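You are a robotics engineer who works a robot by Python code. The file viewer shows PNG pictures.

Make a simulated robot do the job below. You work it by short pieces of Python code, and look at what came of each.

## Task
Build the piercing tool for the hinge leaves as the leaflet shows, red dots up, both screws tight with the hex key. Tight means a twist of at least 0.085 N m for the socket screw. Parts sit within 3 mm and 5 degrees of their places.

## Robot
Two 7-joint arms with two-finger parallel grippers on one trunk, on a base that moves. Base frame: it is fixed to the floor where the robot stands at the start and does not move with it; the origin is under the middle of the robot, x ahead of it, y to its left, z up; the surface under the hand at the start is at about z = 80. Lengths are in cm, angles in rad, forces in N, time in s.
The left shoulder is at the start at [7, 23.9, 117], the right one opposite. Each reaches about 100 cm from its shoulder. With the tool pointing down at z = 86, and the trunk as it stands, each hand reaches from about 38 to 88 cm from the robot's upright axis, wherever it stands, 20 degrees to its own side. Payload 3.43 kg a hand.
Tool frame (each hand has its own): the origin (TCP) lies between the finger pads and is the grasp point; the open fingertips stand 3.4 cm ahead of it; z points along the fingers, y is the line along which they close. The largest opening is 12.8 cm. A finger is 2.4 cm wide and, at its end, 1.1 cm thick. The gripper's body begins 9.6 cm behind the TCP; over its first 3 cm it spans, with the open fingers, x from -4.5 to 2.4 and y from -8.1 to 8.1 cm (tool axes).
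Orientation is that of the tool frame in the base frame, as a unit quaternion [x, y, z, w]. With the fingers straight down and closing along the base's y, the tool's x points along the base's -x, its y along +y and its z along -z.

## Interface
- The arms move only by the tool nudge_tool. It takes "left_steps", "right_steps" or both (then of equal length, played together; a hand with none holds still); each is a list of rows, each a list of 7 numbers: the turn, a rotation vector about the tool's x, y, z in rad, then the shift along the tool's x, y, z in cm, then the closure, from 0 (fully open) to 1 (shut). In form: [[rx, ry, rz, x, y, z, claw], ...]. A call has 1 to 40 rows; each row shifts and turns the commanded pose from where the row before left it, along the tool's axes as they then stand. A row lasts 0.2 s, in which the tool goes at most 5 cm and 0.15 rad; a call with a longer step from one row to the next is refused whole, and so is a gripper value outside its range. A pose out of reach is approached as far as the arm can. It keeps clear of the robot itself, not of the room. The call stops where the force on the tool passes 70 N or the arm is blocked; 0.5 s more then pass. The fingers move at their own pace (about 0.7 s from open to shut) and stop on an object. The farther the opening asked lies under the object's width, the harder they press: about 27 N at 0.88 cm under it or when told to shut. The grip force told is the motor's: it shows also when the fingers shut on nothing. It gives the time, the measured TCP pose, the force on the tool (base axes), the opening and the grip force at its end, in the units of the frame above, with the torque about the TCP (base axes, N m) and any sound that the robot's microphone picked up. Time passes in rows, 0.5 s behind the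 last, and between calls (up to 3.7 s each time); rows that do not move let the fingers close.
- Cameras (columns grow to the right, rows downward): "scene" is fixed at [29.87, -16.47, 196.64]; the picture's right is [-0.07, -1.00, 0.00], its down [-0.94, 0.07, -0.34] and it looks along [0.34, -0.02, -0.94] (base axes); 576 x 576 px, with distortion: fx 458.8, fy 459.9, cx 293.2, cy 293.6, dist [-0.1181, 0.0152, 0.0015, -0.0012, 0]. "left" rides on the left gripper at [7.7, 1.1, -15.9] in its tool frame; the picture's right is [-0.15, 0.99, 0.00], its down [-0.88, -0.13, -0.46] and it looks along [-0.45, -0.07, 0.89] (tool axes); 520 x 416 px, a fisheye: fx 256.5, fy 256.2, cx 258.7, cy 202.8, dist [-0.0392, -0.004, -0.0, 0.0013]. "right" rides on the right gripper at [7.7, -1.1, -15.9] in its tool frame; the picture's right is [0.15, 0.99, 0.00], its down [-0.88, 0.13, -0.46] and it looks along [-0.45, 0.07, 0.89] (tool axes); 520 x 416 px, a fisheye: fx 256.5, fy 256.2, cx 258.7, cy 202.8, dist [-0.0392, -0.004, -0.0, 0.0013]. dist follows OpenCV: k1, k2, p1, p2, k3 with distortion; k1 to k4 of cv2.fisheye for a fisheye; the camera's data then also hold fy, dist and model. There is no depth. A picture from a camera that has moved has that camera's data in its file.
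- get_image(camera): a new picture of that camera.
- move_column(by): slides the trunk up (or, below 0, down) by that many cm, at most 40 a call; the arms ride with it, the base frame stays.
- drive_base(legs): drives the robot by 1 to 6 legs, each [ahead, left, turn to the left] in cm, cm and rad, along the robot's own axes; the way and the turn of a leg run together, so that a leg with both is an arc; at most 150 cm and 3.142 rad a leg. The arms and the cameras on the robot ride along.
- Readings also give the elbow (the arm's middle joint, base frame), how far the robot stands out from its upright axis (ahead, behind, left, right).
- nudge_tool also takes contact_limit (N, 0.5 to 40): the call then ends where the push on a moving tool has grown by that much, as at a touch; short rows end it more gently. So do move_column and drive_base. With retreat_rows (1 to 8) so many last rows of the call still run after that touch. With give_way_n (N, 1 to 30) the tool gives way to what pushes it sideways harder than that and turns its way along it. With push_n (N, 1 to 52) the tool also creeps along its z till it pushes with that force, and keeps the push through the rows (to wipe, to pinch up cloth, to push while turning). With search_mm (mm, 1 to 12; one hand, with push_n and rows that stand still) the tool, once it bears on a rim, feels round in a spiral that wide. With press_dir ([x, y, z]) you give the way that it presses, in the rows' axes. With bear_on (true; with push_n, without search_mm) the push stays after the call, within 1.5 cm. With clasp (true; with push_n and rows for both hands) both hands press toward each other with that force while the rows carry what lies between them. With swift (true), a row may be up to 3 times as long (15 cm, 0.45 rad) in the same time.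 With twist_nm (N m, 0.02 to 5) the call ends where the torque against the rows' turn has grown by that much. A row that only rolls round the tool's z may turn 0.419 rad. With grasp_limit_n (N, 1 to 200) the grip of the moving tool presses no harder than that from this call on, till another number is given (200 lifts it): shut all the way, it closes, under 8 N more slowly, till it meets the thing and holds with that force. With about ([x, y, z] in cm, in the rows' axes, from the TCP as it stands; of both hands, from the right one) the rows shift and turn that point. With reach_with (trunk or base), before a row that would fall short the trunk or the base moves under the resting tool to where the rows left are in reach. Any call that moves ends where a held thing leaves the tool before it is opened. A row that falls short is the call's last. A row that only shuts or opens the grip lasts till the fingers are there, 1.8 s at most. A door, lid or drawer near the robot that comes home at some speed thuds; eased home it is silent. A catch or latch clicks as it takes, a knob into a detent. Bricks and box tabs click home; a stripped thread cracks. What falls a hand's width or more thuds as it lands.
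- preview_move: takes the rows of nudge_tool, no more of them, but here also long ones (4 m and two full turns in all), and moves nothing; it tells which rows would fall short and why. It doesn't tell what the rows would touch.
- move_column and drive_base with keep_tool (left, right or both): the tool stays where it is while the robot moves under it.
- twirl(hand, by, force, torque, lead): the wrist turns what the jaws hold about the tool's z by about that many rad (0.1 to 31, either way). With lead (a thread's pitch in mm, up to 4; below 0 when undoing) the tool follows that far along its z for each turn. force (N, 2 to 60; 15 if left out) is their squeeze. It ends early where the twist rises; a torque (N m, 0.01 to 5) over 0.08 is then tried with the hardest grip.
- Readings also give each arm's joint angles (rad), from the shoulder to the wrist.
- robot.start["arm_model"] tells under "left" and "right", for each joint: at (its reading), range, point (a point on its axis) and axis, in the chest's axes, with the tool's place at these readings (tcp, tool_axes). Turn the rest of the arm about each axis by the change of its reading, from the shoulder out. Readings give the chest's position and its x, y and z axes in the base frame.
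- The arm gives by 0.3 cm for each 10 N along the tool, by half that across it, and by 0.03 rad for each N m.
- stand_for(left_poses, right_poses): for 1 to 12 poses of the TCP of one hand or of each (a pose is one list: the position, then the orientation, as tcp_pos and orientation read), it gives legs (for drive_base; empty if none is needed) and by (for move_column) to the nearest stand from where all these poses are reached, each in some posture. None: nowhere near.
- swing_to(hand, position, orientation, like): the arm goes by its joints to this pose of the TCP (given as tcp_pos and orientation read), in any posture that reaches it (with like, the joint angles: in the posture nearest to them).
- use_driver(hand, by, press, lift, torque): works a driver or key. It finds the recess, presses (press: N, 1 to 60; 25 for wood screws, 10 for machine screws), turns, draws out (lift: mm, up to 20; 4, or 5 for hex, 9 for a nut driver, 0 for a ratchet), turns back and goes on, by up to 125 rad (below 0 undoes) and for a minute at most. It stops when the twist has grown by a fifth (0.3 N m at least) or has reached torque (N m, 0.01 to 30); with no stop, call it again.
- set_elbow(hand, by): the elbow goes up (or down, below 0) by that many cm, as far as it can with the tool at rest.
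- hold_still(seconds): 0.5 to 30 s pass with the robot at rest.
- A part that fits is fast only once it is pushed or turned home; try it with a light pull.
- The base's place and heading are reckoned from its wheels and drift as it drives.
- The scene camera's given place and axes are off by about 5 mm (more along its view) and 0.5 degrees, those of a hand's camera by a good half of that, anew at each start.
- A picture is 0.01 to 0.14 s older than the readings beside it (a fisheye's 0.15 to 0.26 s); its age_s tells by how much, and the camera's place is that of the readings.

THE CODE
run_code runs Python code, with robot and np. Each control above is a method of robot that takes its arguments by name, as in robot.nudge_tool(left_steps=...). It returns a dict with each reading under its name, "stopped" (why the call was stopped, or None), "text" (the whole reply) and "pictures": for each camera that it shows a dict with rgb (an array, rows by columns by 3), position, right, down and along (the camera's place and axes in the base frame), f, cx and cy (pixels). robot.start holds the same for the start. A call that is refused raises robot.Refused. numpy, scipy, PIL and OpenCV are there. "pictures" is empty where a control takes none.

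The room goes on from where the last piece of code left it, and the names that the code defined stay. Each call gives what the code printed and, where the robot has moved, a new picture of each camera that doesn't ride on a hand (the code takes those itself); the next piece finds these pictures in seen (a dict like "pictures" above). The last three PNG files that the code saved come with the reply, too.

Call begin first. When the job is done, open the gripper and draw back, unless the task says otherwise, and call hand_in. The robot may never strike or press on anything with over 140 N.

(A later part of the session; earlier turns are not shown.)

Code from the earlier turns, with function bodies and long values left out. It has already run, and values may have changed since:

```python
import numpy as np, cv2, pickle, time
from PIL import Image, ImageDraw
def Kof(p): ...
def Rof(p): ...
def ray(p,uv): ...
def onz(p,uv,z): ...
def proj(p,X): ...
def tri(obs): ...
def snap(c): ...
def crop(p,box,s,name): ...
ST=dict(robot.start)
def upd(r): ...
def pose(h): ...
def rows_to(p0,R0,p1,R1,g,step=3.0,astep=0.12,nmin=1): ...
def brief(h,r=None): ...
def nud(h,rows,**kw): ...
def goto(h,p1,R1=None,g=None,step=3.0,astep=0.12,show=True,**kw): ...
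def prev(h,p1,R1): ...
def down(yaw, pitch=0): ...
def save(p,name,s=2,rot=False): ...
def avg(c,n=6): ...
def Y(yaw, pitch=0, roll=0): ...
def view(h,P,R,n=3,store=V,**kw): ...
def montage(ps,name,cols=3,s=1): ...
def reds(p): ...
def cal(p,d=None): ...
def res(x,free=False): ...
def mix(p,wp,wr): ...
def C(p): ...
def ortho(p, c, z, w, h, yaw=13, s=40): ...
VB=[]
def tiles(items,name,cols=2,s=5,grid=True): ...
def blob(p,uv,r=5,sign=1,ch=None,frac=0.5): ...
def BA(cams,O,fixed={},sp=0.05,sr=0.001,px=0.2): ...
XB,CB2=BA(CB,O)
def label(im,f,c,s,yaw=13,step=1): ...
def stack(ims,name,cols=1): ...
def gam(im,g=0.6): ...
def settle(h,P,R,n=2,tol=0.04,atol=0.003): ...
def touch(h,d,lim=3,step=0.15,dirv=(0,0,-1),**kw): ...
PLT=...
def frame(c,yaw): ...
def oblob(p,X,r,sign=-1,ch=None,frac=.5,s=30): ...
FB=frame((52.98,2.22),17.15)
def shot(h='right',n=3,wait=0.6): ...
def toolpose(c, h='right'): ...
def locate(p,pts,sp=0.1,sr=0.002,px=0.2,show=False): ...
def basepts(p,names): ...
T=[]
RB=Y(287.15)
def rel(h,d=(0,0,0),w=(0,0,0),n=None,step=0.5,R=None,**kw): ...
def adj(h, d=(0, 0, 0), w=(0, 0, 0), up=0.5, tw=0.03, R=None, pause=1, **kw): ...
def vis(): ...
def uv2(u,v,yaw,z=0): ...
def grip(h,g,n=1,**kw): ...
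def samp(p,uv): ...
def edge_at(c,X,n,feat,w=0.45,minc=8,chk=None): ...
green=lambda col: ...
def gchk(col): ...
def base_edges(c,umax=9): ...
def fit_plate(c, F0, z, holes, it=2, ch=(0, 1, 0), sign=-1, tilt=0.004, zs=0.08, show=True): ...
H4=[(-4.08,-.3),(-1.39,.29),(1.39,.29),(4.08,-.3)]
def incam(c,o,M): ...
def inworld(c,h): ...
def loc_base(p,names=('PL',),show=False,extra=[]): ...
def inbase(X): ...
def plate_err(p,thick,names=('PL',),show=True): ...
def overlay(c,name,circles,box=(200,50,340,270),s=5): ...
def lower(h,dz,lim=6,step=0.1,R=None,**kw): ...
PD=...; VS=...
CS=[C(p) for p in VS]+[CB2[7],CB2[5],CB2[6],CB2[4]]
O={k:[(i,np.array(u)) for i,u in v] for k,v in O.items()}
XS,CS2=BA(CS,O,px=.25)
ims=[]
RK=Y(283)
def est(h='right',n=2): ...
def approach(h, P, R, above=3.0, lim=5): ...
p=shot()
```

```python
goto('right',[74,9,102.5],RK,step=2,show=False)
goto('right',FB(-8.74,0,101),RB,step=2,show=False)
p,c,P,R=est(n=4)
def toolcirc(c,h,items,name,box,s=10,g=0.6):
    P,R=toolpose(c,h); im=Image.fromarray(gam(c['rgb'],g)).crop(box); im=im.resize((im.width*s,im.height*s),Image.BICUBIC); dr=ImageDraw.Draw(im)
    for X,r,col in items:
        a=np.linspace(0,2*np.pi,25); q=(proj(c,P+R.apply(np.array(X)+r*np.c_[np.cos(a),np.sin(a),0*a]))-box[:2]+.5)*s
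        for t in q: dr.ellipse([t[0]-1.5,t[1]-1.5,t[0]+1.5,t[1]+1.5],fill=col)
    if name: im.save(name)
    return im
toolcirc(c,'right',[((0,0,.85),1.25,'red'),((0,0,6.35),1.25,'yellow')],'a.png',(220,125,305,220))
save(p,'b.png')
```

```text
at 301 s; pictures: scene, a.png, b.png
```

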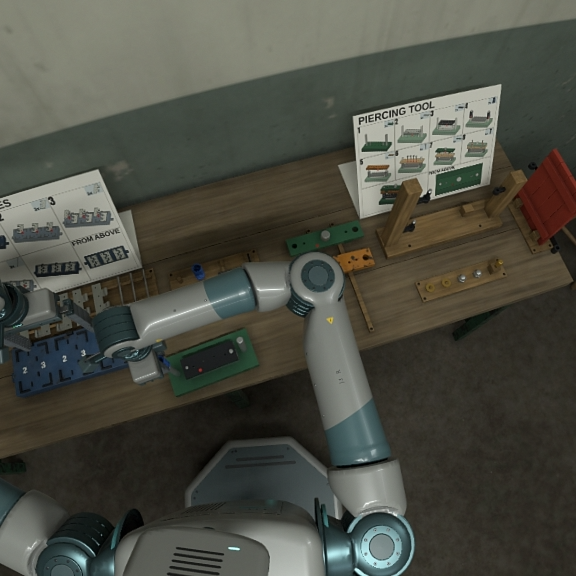

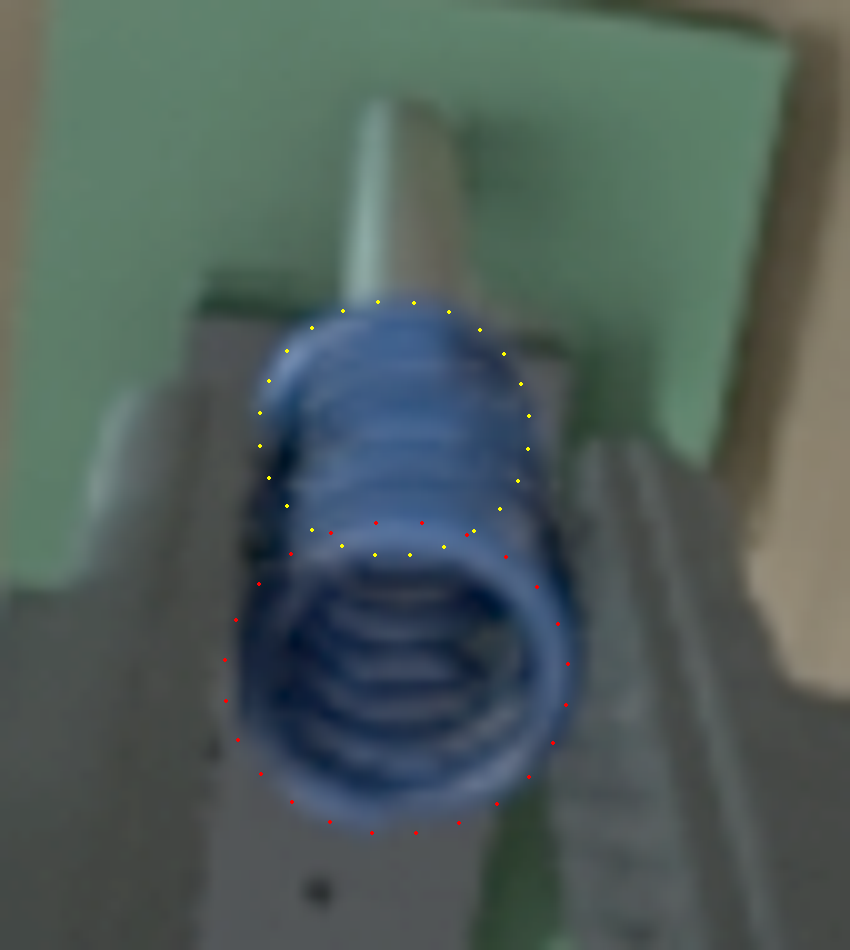

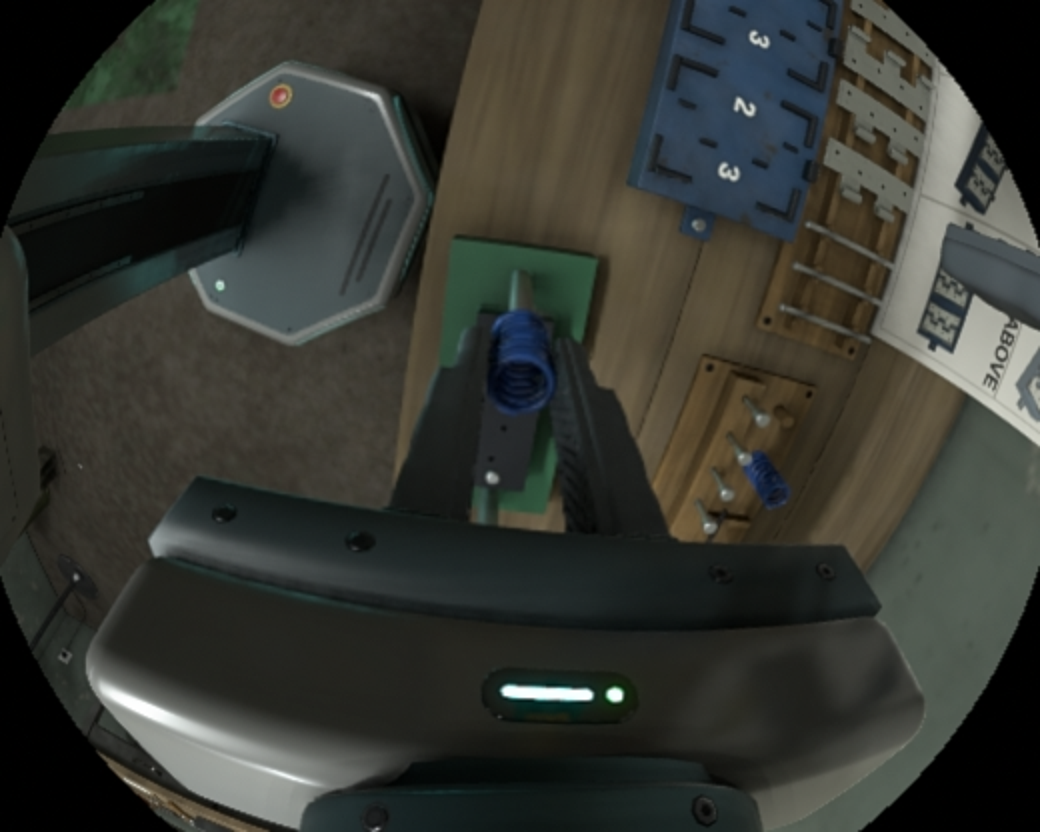

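```python
def gchk(col):
    a=col[:6].mean(0); b=col[-6:].mean(0)
    return a[1]>1.2*a[0] and ((b[0]>=b[1] and b[0]>1.15*b[2]) or (b.sum()<0.6*a.sum() and b[1]>1.15*b[0]))
def tip_err(off,tgt,show=True,h='right'):
    p=shot(h); c=loc_base(p,(),show); P,R=toolpose(c,h); X=P+R.apply(off)
    z=R.apply([0,0,1]); w=np.cross(z,[0,0,-1.])
    print('tip in base',inbase(X),'tilt',w,'F',ST[h+'_wrist_force'],'M',ST[h+'_moment'])
    return FB(tgt[0],tgt[1],X[2])-X,w,X,c
off=np.array([.03,.05,6.35])
d,w,X,c=tip_err(off,(-8.74,0))
rel('right',d+[0,0,92.9-X[2]],R=RB,step=.4)
d,w,X,c=tip_err(off,(-8.74,0))
if np.linalg.norm(d)<0.2:
    r=rel('right',d*.7+[0,0,-1.6],R=RB,step=.1,contact_limit=4); brief('right')
    d,w,X,c=tip_err(off,(-8.74,0))
save(c,'a.png')
```

```text
edges {'L': 23, 'R': 10, 'F': 20, 'B': 18} sd 0.04 pts [] e [-0.016  0.157  0.152 -0.001 -0.     0.001]
tip in base [-8.63  -0.081 94.318] tilt [-0.002 -0.    -0.   ] F [0.8, 1.1, -0.2] M [-0.02, 0.02, -0.02]
edges {'L': 23, 'R': 8, 'F': 20, 'B': 20} sd 0.026 pts [] e [-0.046  0.159  0.078 -0.001 -0.    -0.   ]
tip in base [-8.755  0.046 92.947] tilt [-0.002 -0.001 -0.   ] F [0.3, -0.2, -0.3] M [-0.01, -0.01, -0.02]
right t 306.8 p [50.45 10.59 97.83] z [-0.     0.003 -1.   ] yawx -72.85 F [0.9, -0.5, -0.6] M [0.03, -0.03, -0.02] gap 2.55 gf 12.5 stop None
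edges {'L': 23, 'R': 0, 'F': 20, 'B': 16} sd 0.023 pts [] e [-0.048  0.121  0.13  -0.001  0.    -0.001]
tip in base [-8.629 -0.009 91.383] tilt [-0.001 -0.002 -0.   ] F [0.3, 0.3, -0.3] M [-0.01, 0.0, 0.02]
at 307 s; pictures: scene, a.png
```

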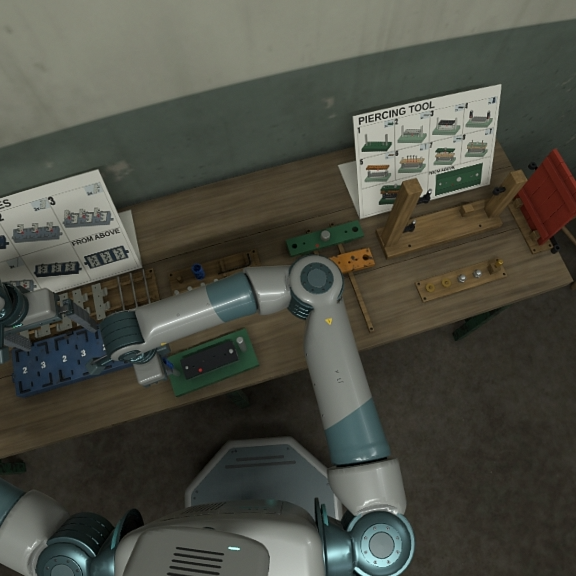

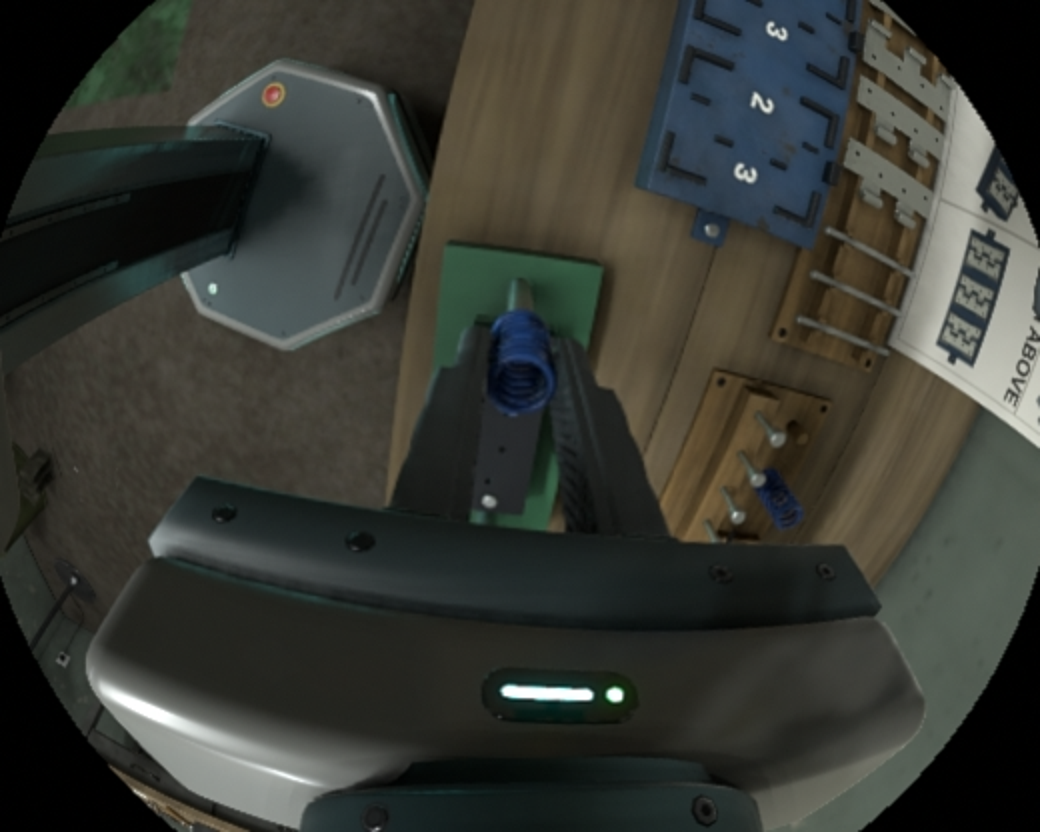

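```python
r=rel('right',d*.5+[0,0,83.0-X[2]],R=RB,step=.3,contact_limit=4); brief('right')
if not r['stopped']:
    r=lower('right',1.0,3,step=.08,R=RB)
d,w,X,c=tip_err(off,(-8.74,0)); save(c,'a.png')
```

```text
right t 313.5 p [50.46 10.63 89.39] z [-0.     0.003 -1.   ] yawx -72.85 F [0.1, 0.4, -0.7] M [0.01, 0.0, 0.02] gap 2.55 gf 12.8 stop None
right t 316.4 p [50.51 10.62 88.59] z [-0.     0.003 -1.   ] yawx -72.85 F [0.2, 0.1, 0.0] M [-0.03, 0.01, -0.02] gap 2.55 gf 12.5 stop stopped in row 12 (right hand): the force on the tool changed by as much as was asked; the commanded pose now lies on the row's line, as far along as the tool got
edges {'L': 15, 'R': 0, 'F': 18, 'B': 8} sd 0.012 pts [] e [-0.025  0.131 -0.014 -0.001 -0.    -0.   ]
tip in base [-8.774  0.076 82.31 ] tilt [-0.002 -0.    -0.   ] F [0.3, -0.6, -0.2] M [0.02, -0.02, 0.0]
at 317 s; pictures: scene, a.png
```

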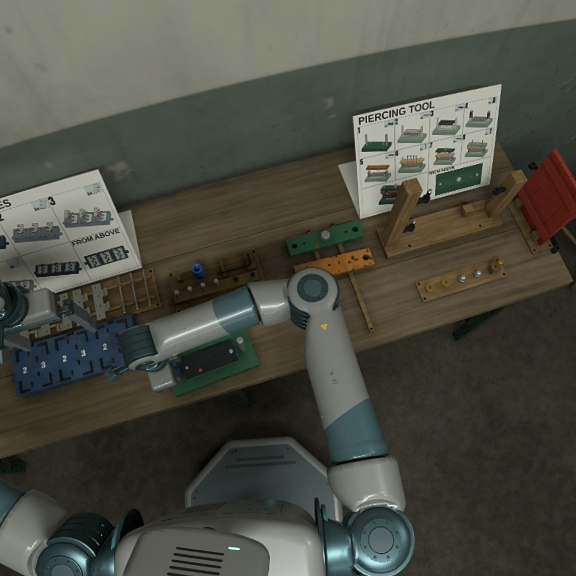

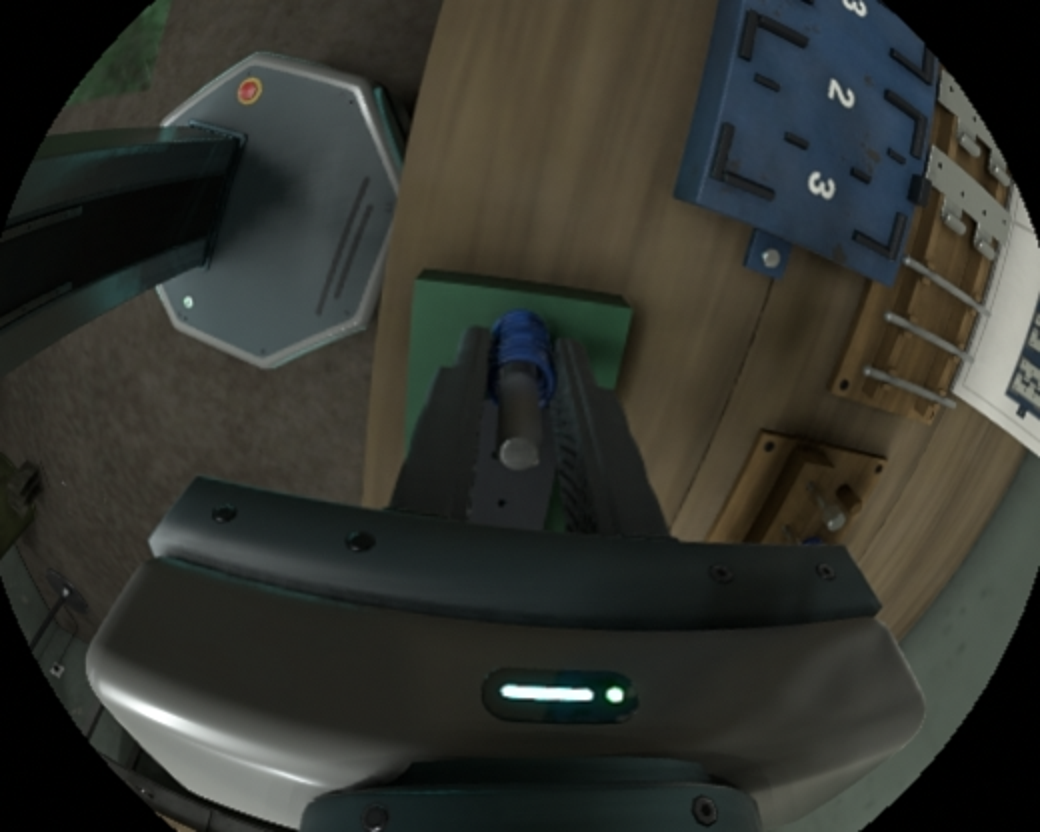

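```python
grip('right',1-4.4/12.8,2)
rel('right',(0,0,11),R=RB,step=1.5)
goto('right',[76.94,5.07,99],RK,show=False)
p,c,P,R=approach('right',[76.94,5.07,87.0],RK,above=4.0)
grip('right',1.0,2,grasp_limit_n=14)
rel('right',(0,0,3),R=RK,step=.3,contact_limit=6); brief('right')
goto('right',[75,4,102.5],RK,step=2,show=False)
goto('right',FB(8.74,0,101),RB,step=2,show=False)
p,c,P,R=est(n=4)
toolcirc(c,'right',[((0,0.05,.85),1.25,'red'),((0,0.05,6.2),1.25,'yellow')],'a.png',(220,125,305,220))
save(p,'b.png')
off=np.array([.0,.05,6.2])
d,w,X,c=tip_err(off,(8.74,0))
```

```text
right t 317.7 p [50.46 10.62 88.6 ] z [ 0.006  0.001 -1.   ] yawx -73.01 F [0.1, 0.1, 0.6] M [-0.01, 0.03, -0.04] gap 4.42 gf 0.2 stop None
approach err [-0.084  0.079  0.067] [-0.002  0.003 -0.002] None [-0.5, 0.5, -0.6]
right t 330.8 p [76.91  5.16 87.12] z [-0.002 -0.006 -1.   ] yawx -77.09 F [0.2, 0.1, 0.3] M [0.0, -0.01, 0.02] gap 2.54 gf 12.9 stop None
right t 333.3 p [77.07  5.14 89.98] z [-0.002 -0.006 -1.   ] yawx -77.09 F [-0.4, 0.1, -0.2] M [0.0, -0.01, -0.03] gap 2.54 gf 13.3 stop None
edges {'L': 7, 'R': 16, 'F': 38, 'B': 39} sd 0.027 pts [] e [-0.1   -0.051  0.062  0.    -0.001 -0.   ]
tip in base [ 8.631 -0.192 94.778] tilt [0.    0.006 0.   ] F [0.9, 0.8, -0.4] M [0.0, 0.0, -0.02]
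at 339 s; pictures: scene, a.png, b.png
```

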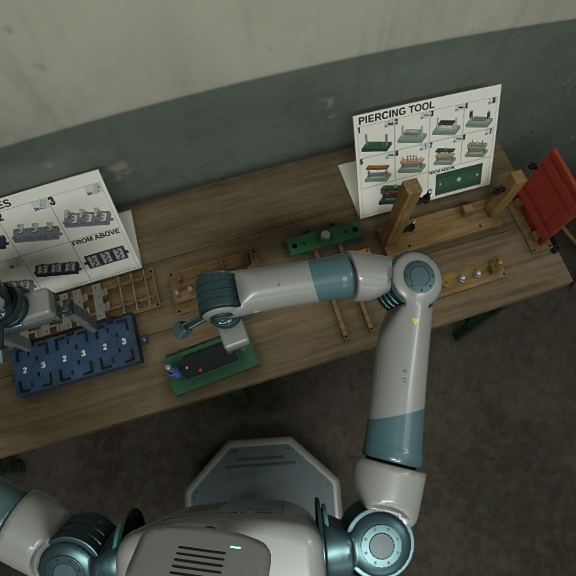

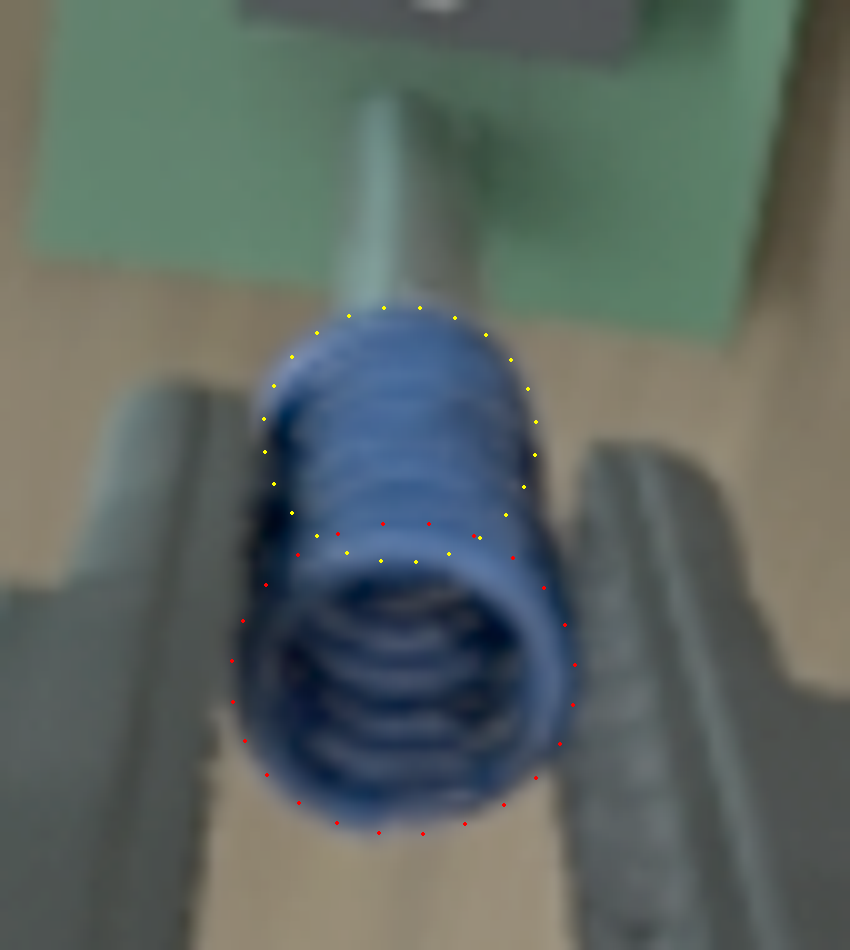

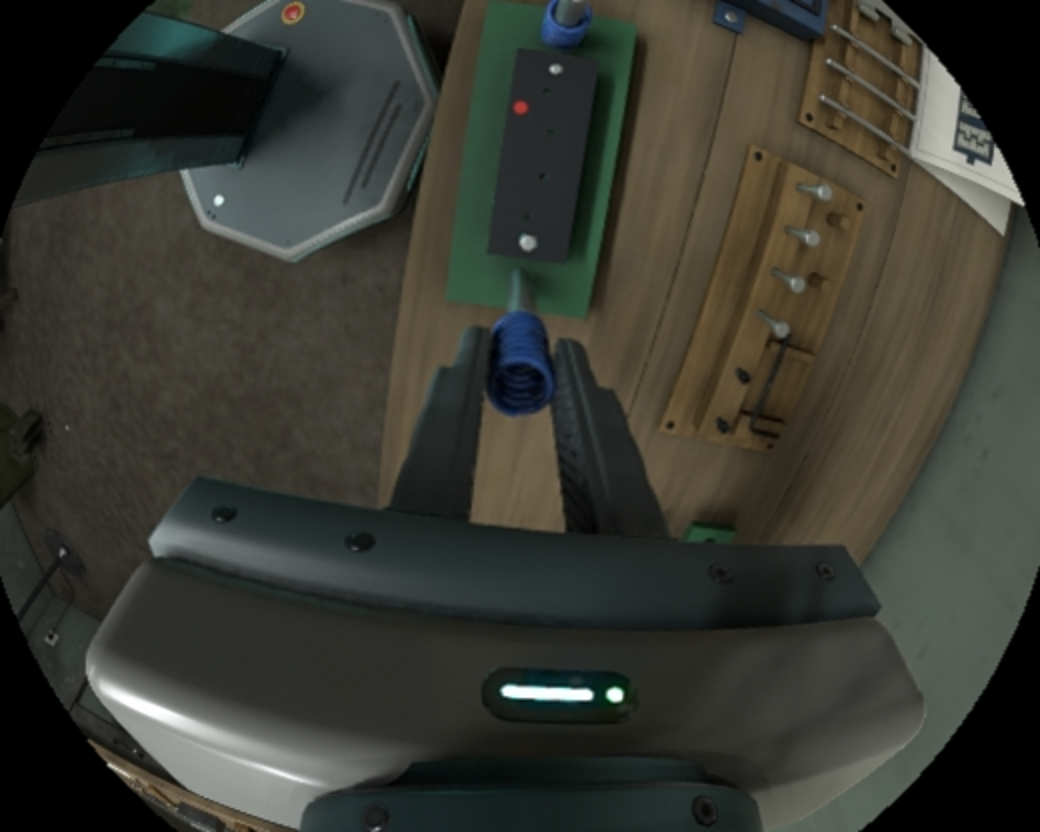

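```python
rel('right',d+[0,0,92.9-X[2]],R=RB,step=.4)
d,w,X,c=tip_err(off,(8.74,0.02))
if np.linalg.norm(d)<0.2:
    r=rel('right',d*.7+[0,0,-1.6],R=RB,step=.1,contact_limit=4); brief('right')
    d,w,X,c=tip_err(off,(8.74,0.02))
    if not r['stopped']:
        r=rel('right',d*.5+[0,0,83.0-X[2]],R=RB,step=.3,contact_limit=4); brief('right')
        if not r['stopped']:
            r=lower('right',1.0,3,step=.08,R=RB)
        d,w,X,c=tip_err(off,(8.74,0.02))
save(c,'a.png')
```

```text
edges {'L': 0, 'R': 15, 'F': 36, 'B': 39} sd 0.02 pts [] e [-0.062  0.06   0.052 -0.    -0.001  0.   ]
tip in base [ 8.888 -0.024 92.717] tilt [0.    0.007 0.   ] F [-0.3, -0.4, -0.8] M [0.01, -0.01, 0.02]
right t 344.7 p [55.73 -6.11 97.49] z [ 0.002 -0.001 -1.   ] yawx -72.91 F [-2.4, -1.6, 0.5] M [-0.1, 0.14, 0.02] gap 2.54 gf 12.6 stop None
edges {'L': 0, 'R': 15, 'F': 36, 'B': 39} sd 0.02 pts [] e [-0.067  0.009  0.012 -0.001  0.    -0.001]
tip in base [ 8.74   0.116 91.279] tilt [0.003 0.002 0.   ] F [-2.4, -1.4, -0.8] M [-0.09, 0.11, 0.01]
right t 351.3 p [55.76 -6.15 89.18] z [ 0.01  0.   -1.  ] yawx -72.92 F [-0.2, 0.0, -1.1] M [-0.04, 0.03, 0.02] gap 2.54 gf 12.4 stop None
right t 353.2 p [55.73 -6.02 88.77] z [ 0.007 -0.    -1.   ] yawx -72.91 F [0.1, 0.2, 0.0] M [0.04, 0.04, 0.0] gap 2.54 gf 12.9 stop stopped in row 7 (right hand): the force on the tool changed by as much as was asked; the commanded pose now lies on the row's line, as far along as the tool got
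edges {'L': 0, 'R': 3, 'F': 30, 'B': 34} sd 0.005 pts [] e [-0.117  0.04  -0.022 -0.    -0.001  0.   ]
tip in base [ 8.767  0.108 82.504] tilt [0.    0.006 0.   ] F [-0.6, 0.6, -0.8] M [0.0, 0.06, 0.0]
at 354 s; pictures: scene, a.png
```

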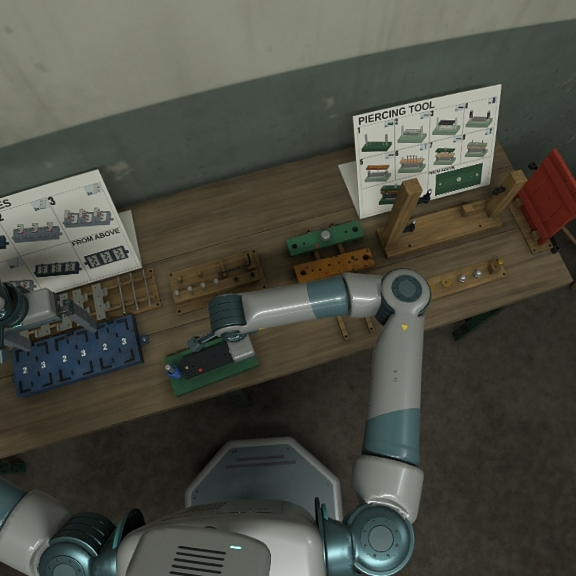

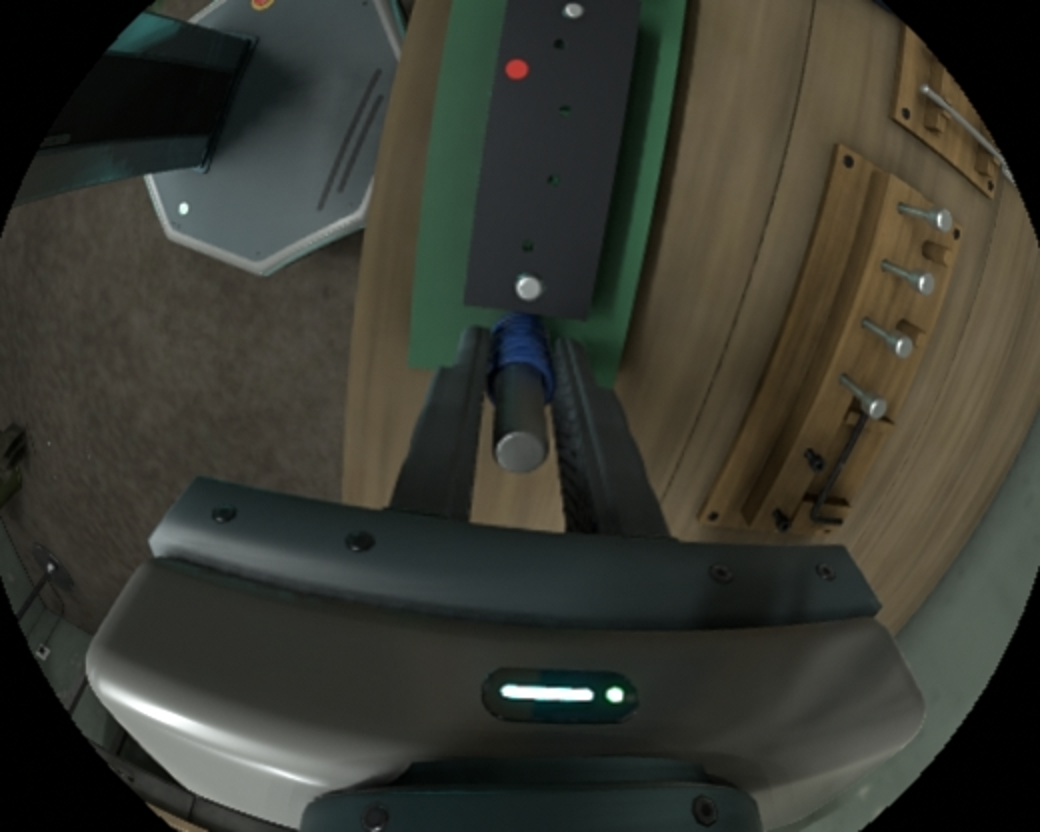

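```python
grip('right',1-4.4/12.8,2,grasp_limit_n=200)
rel('right',(0,0,10),R=RB,step=1.5)
goto('right',FB(0,0,98),RB,g=1.0,show=False)
goto('right',FB(0,0,89.6),RB,step=1.5,show=False)
touch('right',1.6,step=.08); print('stripper top',pose('right')[0][2]-3.4)
rel('right',(0,0,10),R=RB,step=1.5)
c,yw=PLT['hold']; RD=Y(270+yw)
goto('right',[*c,99],RD,g=1-6.6/12.8,show=False)
goto('right',[*c,87.7],RD,step=2)
p,cc,P,R=est()
im,f=ortho(cc,c,82.55,24,11,s=45); label(gam(im),f,c,45).save('a.png'); save(p,'b.png')
oc=dict(ch=(1,0,0),sign=-1)
HOLH=[(u,v,.3,oc) for u,v in H4+[(-6.07,0),(6.07,0)]]+[(-2.85,-1.68,.38,dict(ch=(0,-1,0),sign=1))]
o,M=fit_plate(cc,frame(c,yw),82.55,HOLH[:-1]); print(o,P,R.inv().apply(o-P),R.inv().as_matrix()@M)
```

```text
right t 354.6 p [55.72 -6.03 88.79] z [ 0.006 -0.002 -1.   ] yawx -72.91 F [0.6, 0.4, 0.3] M [-0.01, -0.01, 0.03] gap 4.46 gf 0.1 stop None
right t 362.6 p [53.21  2.16 88.67] z [ 0.  0. -1.] yawx -72.69 F [-0.5, -0.1, -0.3] M [0.01, 0.0, 0.04] gap 0.01 gf 19.4 stop stopped in row 12 (right hand): the force on the tool changed by as much as was asked; the commanded pose now lies on the row's line, as far along as the tool got
stripper top 85.27
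right t 369.8 p [ 76.75 -31.06  87.92] z [-0.     0.003 -1.   ] yawx -79.29 F [-0.4, 0.1, 0.0] M [-0.03, 0.01, -0.03] gap 6.64 gf 0.2 stop None
plate n 6 res [ 0.   0.  -0.  -0.2 -0.1  0.   0.   0.1  0.   0.1  0.  -0.1] x [ 0.133  0.032  0.055 -0.    -0.    -0.004]
[ 76.833 -31.168  82.605] [ 76.737 -31.094  87.953] [-0.101  0.079  5.348] [[-1.    -0.002  0.002]
 [-0.002  1.     0.   ]
 [-0.002  0.    -1.   ]]
at 370 s; pictures: scene, a.png, b.png
```

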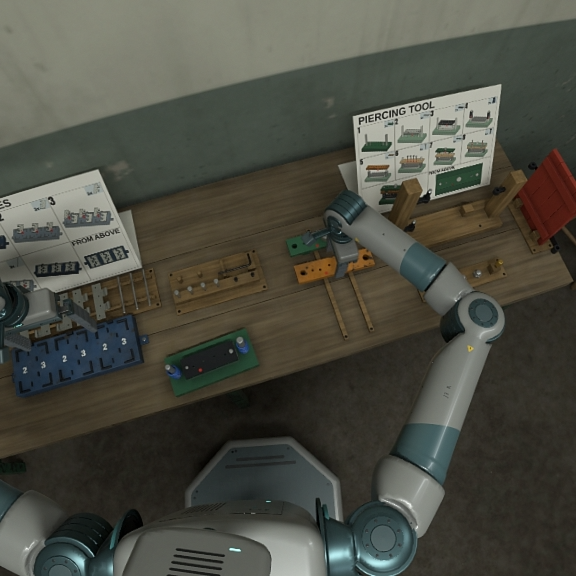

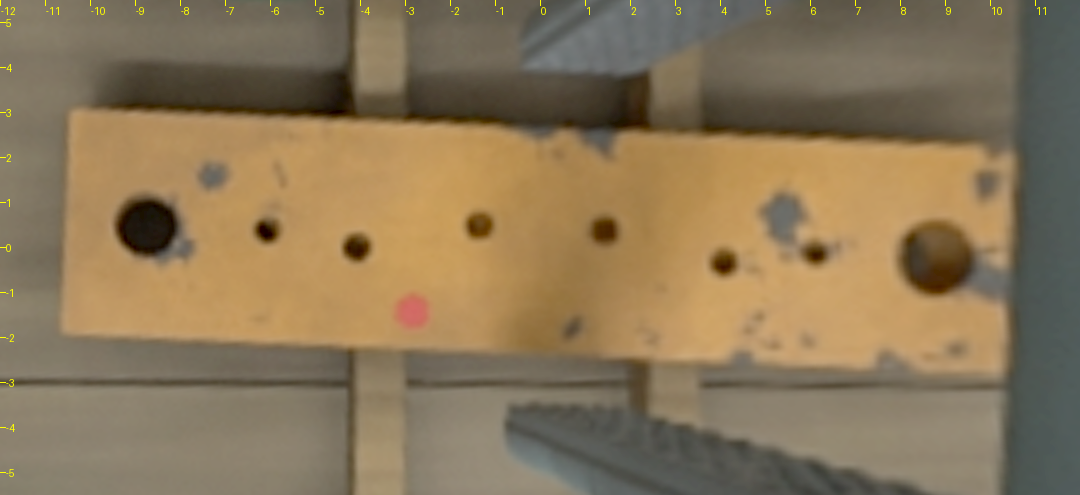

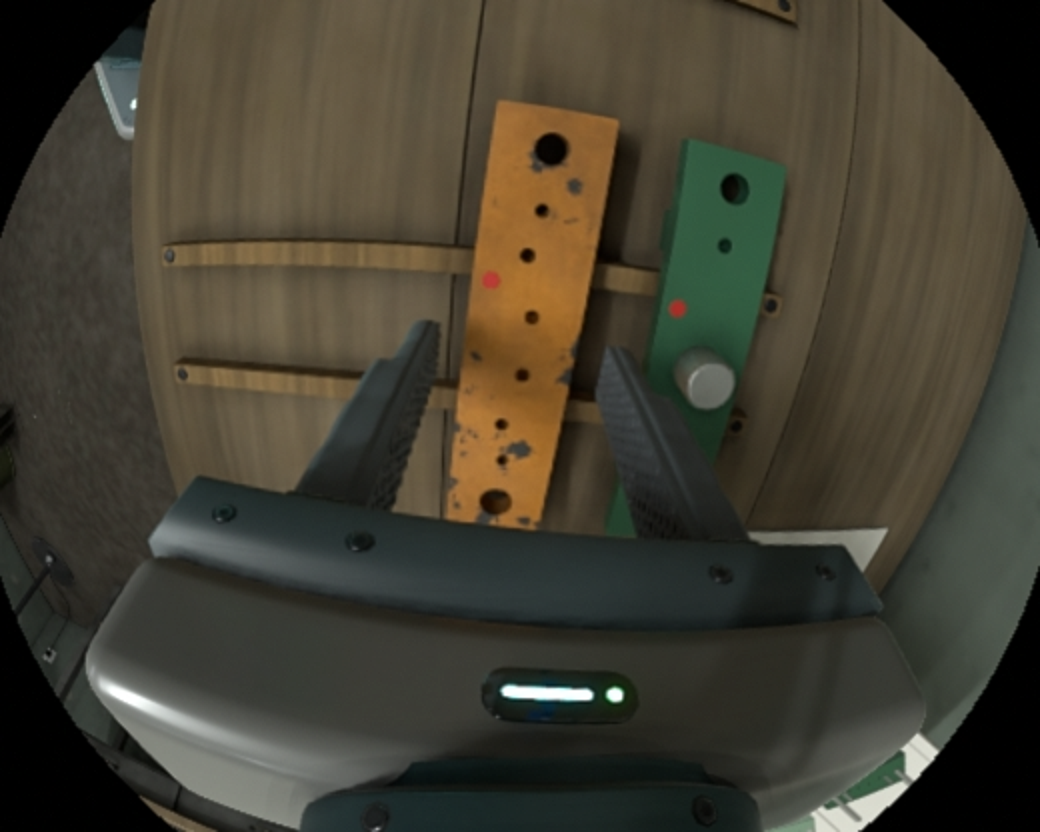

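```python
dd=o+[0,0,1.85]-P
rel('right',dd*[1,1,0]+[0,0,-.5],R=RD); rel('right',(0,0,dd[2]+.5),R=RD,contact_limit=6); brief('right')
grip('right',1.0,2)
rel('right',(0,0,1.5),R=RD,step=.3); p,cc,P,R=est(n=4); brief('right')
o,M=fit_plate(cc,frame(P[:2],10.7),P[2]-1.85,HOLH[:-1],zs=.15); HELD=incam(cc,o,M); print(R.inv().apply(o-P),R.inv().as_matrix()@M)
b=oblob(cc,o+M@[-8.74,0,0],.7,ch=(1,0,0)); print('left hole',M.T@(b[0]-o),b[1])
goto('right',[P[0]-3,P[1]+3,100],RD,step=1.5,show=False)
goto('right',FB(0,0,100),RB,step=2,show=False)
goto('right',FB(0,0,97.5),RB,step=1)
p=shot(); d,w,c,ob=plate_err(p,1.4,names=()); save(p,'a.png')
```

```text
right t 372.9 p [ 76.73 -31.17  84.22] z [-0.     0.003 -1.   ] yawx -79.29 F [-0.2, 0.1, 0.1] M [0.0, 0.0, -0.01] gap 6.64 gf 0.1 stop None
right t 373.6 p [ 76.74 -31.19  84.22] z [-0.     0.003 -1.   ] yawx -79.29 F [1.0, 2.0, -0.1] M [0.09, 0.14, -0.08] gap 4.98 gf 27.1 stop None
right t 376.4 p [ 76.77 -31.21  85.77] z [-0.002  0.001 -1.   ] yawx -79.29 F [-1.1, 0.7, -9.0] M [-0.02, -0.02, 0.03] gap 4.98 gf 26.8 stop None
plate n 6 res [ 0.1  0.1 -0.2 -0.2 -0.1  0.1  0.1  0.1  0.   0.   0.  -0.1] x [ 0.036  0.092  0.174 -0.001 -0.    -0.002]
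[0.08  0.055 1.676] [[-1.    -0.003  0.002]
 [-0.003  1.    -0.002]
 [-0.002 -0.002 -1.   ]]
left hole [-8.64  -0.073 -0.   ] 1.4931791298741743
right t 384.9 p [53.11  2.15 97.44] z [-0.002 -0.003 -1.   ] yawx -73.17 F [-0.7, 0.6, -11.8] M [-0.01, -0.03, 0.02] gap 4.98 gf 26.5 stop None
edges {'L': 5, 'R': 0, 'F': 28, 'B': 0} sd 0.027 pts [] e [-0.049 -0.049 -0.025  0.001  0.    -0.001]
bottom centre in base [-0.074  0.048 94.398] need turn [0.002 0.001 0.006] F [-0.4, 0.2, -11.0] M [-0.03, 0.01, -0.05]
at 386 s; pictures: scene, a.png
```

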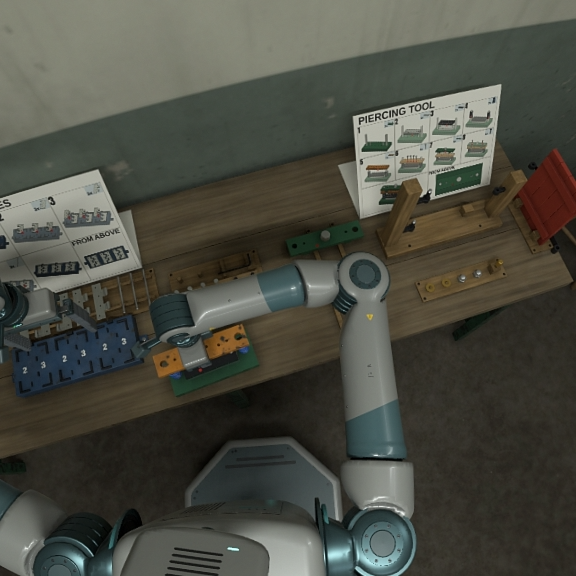

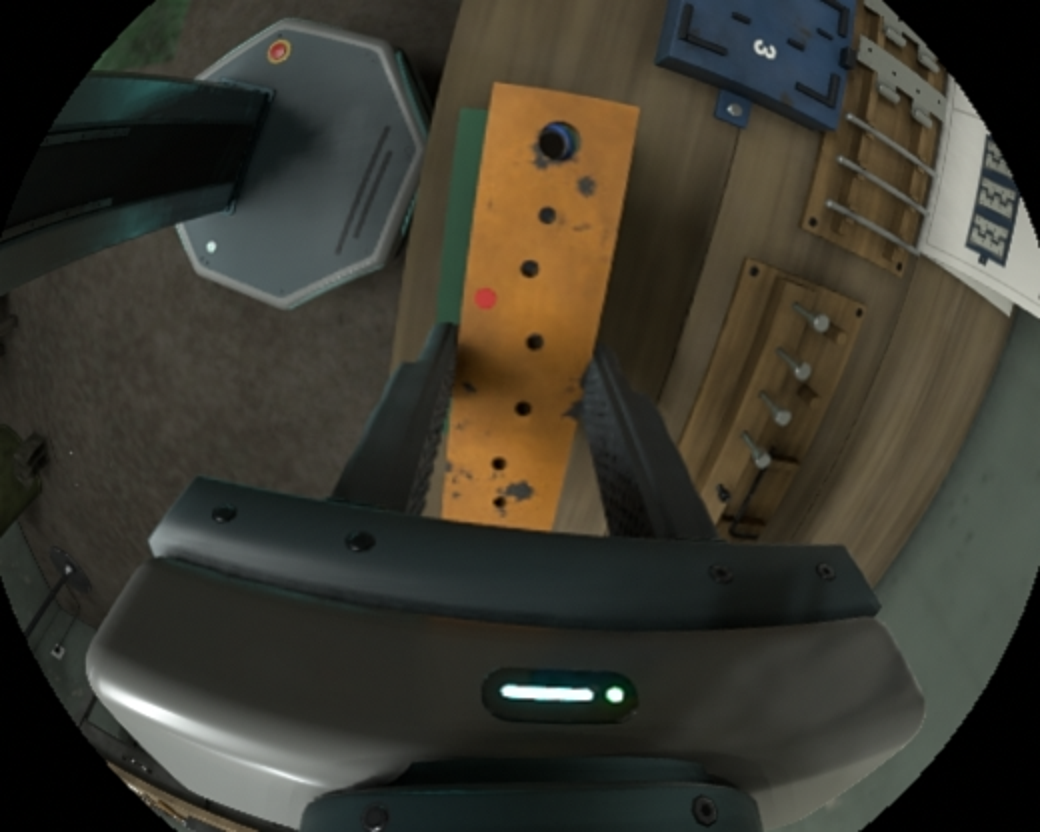

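```python
LM={}
refs=[loc_base(q,()) for q in (T[0],T[2],T[4],PD)]
c=C(p)
for n,uv,z in [('r4',(754/2,271/2),80.62),('r1',(860/2,312/2),80.62),('k1',(813/2,221/2),80.62),('k2',(899/2,266/2),80.62)]:
    X0=onz(c,uv,z); out=[]
    for q in refs:
        b=oblob(q,X0,.33,ch=(1,0,0))
        if b is not None and np.linalg.norm(b[0]-X0)<.4 and abs(b[1]-.66)<.2: out.append(b[0])
    if out: LM[n]=np.median(out,0); print(n,len(out),LM[n],np.std(out,0))
def lmpts(p):
    c=C(p); out=[]
    for n,X in LM.items():
        uv=proj(c,X)[0]
        if not(10<uv[0]<510 and 10<uv[1]<260): continue
        b=oblob(c,X,.33,ch=(1,0,0))
        if b is not None and np.linalg.norm(b[0]-X)<.35 and abs(b[1]-.66)<.2: out.append((X,proj(c,b[0])[0]))
    return out
_lb=loc_base
def loc_base2(p,names=(),show=False): return _lb(p,names,show,extra=lmpts(p))
loc_base=loc_base2
d,w,c,ob=plate_err(p,1.4,names=())
rel('right',d+[0,0,92.8-ob[2]],w+[0,0,.002],R=RB,step=.4)
p=shot(); d,w,c,ob=plate_err(p,1.4,names=())
o,M=inworld(c,HELD)
im=overlay(dict(c,rgb=gam(c['rgb'],.5)),'a.png',[(FB(-8.74,0,92.4),.52,'red'),(o+M@[-8.74,0,0],.7,'yellow')],box=(245,40,315,105),s=12)
```

```text
r4 4 [67.304 10.628 80.62 ] [0.02  0.019 0.   ]
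r1 4 [77.829 13.024 80.62 ] [0.038 0.021 0.   ]
k1 4 [69.668 16.427 80.62 ] [0.02  0.024 0.   ]
k2 4 [79.445 18.592 80.62 ] [0.019 0.04  0.   ]
edges {'L': 5, 'R': 0, 'F': 28, 'B': 0} sd 0.026 pts [ 0.   0.1 -0.1  0.2 -0.  -0.  -0.1  0.4] e [-0.047  0.008 -0.071  0.    -0.001  0.001]
bottom centre in base [-0.033  0.04  94.469] need turn [0.002 0.001 0.008] F [-0.4, 0.2, -11.0] M [-0.03, 0.01, -0.05]
edges {'L': 3, 'R': 1, 'F': 27, 'B': 0} sd 0.012 pts [ 0.1  0.1  0.   0.1 -0.  -0.2 -0.1  0.3] e [-0.11   0.071 -0.025 -0.001 -0.001  0.001]
bottom centre in base [ 0.087 -0.026 92.735] need turn [0.003 0.    0.   ] F [0.9, -0.7, -9.8] M [-0.03, -0.04, -0.02]
at 388 s; pictures: scene, a.png
```

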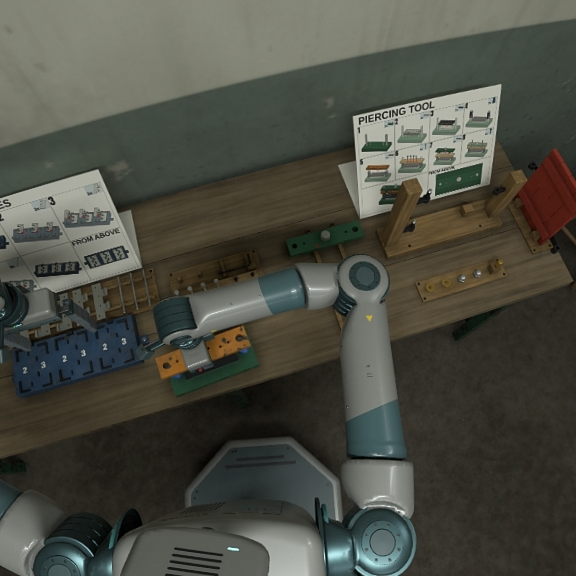

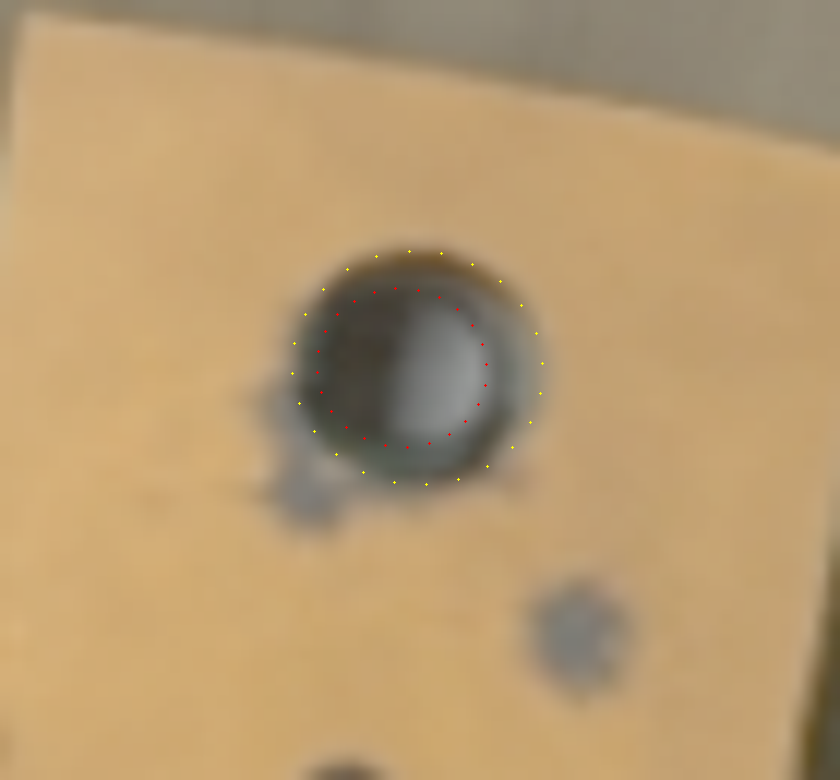

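```python
rel('right',d*[.8,.8,0]+[0,0,-.12],R=RB)
p=shot(); d,w,c,ob=plate_err(p,1.4,names=())
r=rel('right',d*[.5,.5,0]+[0,0,-1.0],R=RB,step=.08,contact_limit=7); brief('right')
p=shot(); d,w,c,ob=plate_err(p,1.4,names=()); save(p,'a.png')
```

```text
edges {'L': 3, 'R': 1, 'F': 27, 'B': 0} sd 0.018 pts [-0.1 -0.  -0.1  0.1 -0.1 -0.1 -0.   0.3] e [ 0.037  0.088 -0.001 -0.001 -0.001  0.001]
bottom centre in base [ 0.076 -0.003 92.617] need turn [0.005 0.001 0.   ] F [-0.8, -0.5, -10.2] M [-0.01, -0.05, 0.03]
right t 391.6 p [53.21  2.27 94.62] z [-0.002  0.001 -1.   ] yawx -72.59 F [-0.6, 1.9, -9.7] M [0.05, 0.01, -0.06] gap 4.98 gf 27.3 stop None
edges {'L': 3, 'R': 1, 'F': 29, 'B': 0} sd 0.017 pts [ 0.2  0.1  0.   0.1  0.1 -0.  -0.1  0.4] e [-0.121  0.097 -0.036  0.     0.     0.001]
bottom centre in base [ 0.043  0.034 91.638] need turn [ 0.001  0.001 -0.   ] F [0.1, 3.1, -10.4] M [0.05, -0.01, -0.03]
at 392 s; pictures: scene, a.png
```

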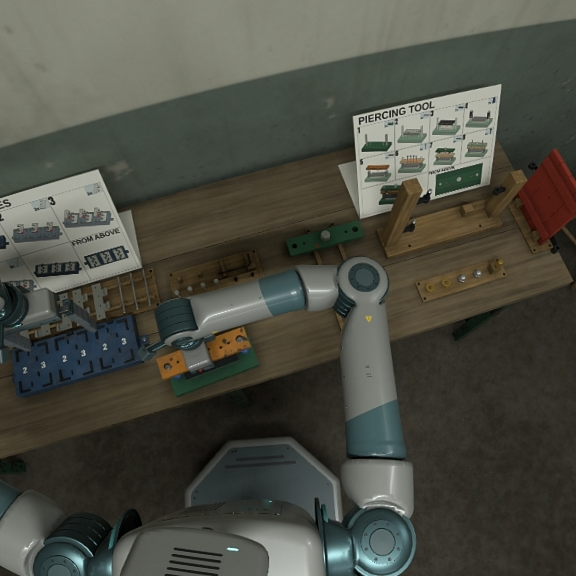

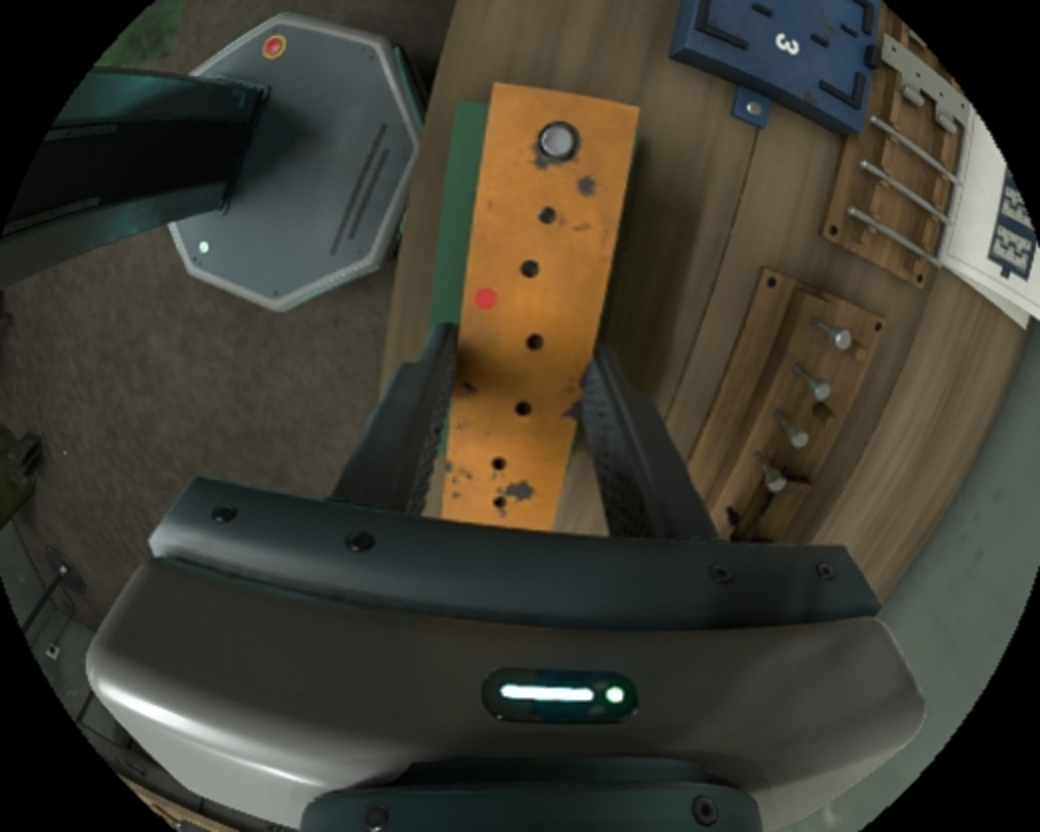

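```python
r=rel('right',[0,0.05,-3.0],R=RB,step=.15,contact_limit=9); brief('right')
p=shot(); d,w,c,ob=plate_err(p,1.4,names=())
if not r['stopped']:
    r=rel('right',[0,0,-1.3],R=RB,step=.08,contact_limit=12); brief('right')
    p=shot(); d,w,c,ob=plate_err(p,1.4,names=())
save(p,'a.png')
```

```text
right t 396.9 p [53.06  2.16 91.61] z [-0.001 -0.002 -1.   ] yawx -72.75 F [-1.2, -0.1, -10.2] M [-0.01, 0.03, -0.04] gap 4.98 gf 27.0 stop None
edges {'L': 5, 'R': 3, 'F': 27, 'B': 26} sd 0.02 pts [ 0.1  0.1 -0.1  0.2 -0.  -0.  -0.1  0.2] e [-0.128  0.004 -0.027  0.    -0.001  0.001]
bottom centre in base [ 0.042  0.053 88.602] need turn [0.004 0.    0.   ] F [-1.0, 0.2, -11.0] M [0.01, 0.07, -0.01]
right t 401.0 p [53.07  2.09 91.12] z [-0.003  0.002 -1.   ] yawx -72.34 F [0.7, 0.3, -9.5] M [0.07, -0.07, -0.14] gap 4.98 gf 26.1 stop stopped in row 15 (right hand): the force on the tool changed by as much as was asked; the commanded pose now lies on the row's line, as far along as the tool got
edges {'L': 5, 'R': 3, 'F': 27, 'B': 26} sd 0.021 pts [ 0.   0.2 -0.1  0.2  0.  -0.  -0.1  0.2] e [-0.026  0.009  0.027 -0.001 -0.001  0.002]
bottom centre in base [ 0.038  0.007 87.991] need turn [ 0.001 -0.    -0.004] F [0.4, -0.6, -9.5] M [0.04, -0.04, -0.17]
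at 402 s; pictures: scene, a.png
```

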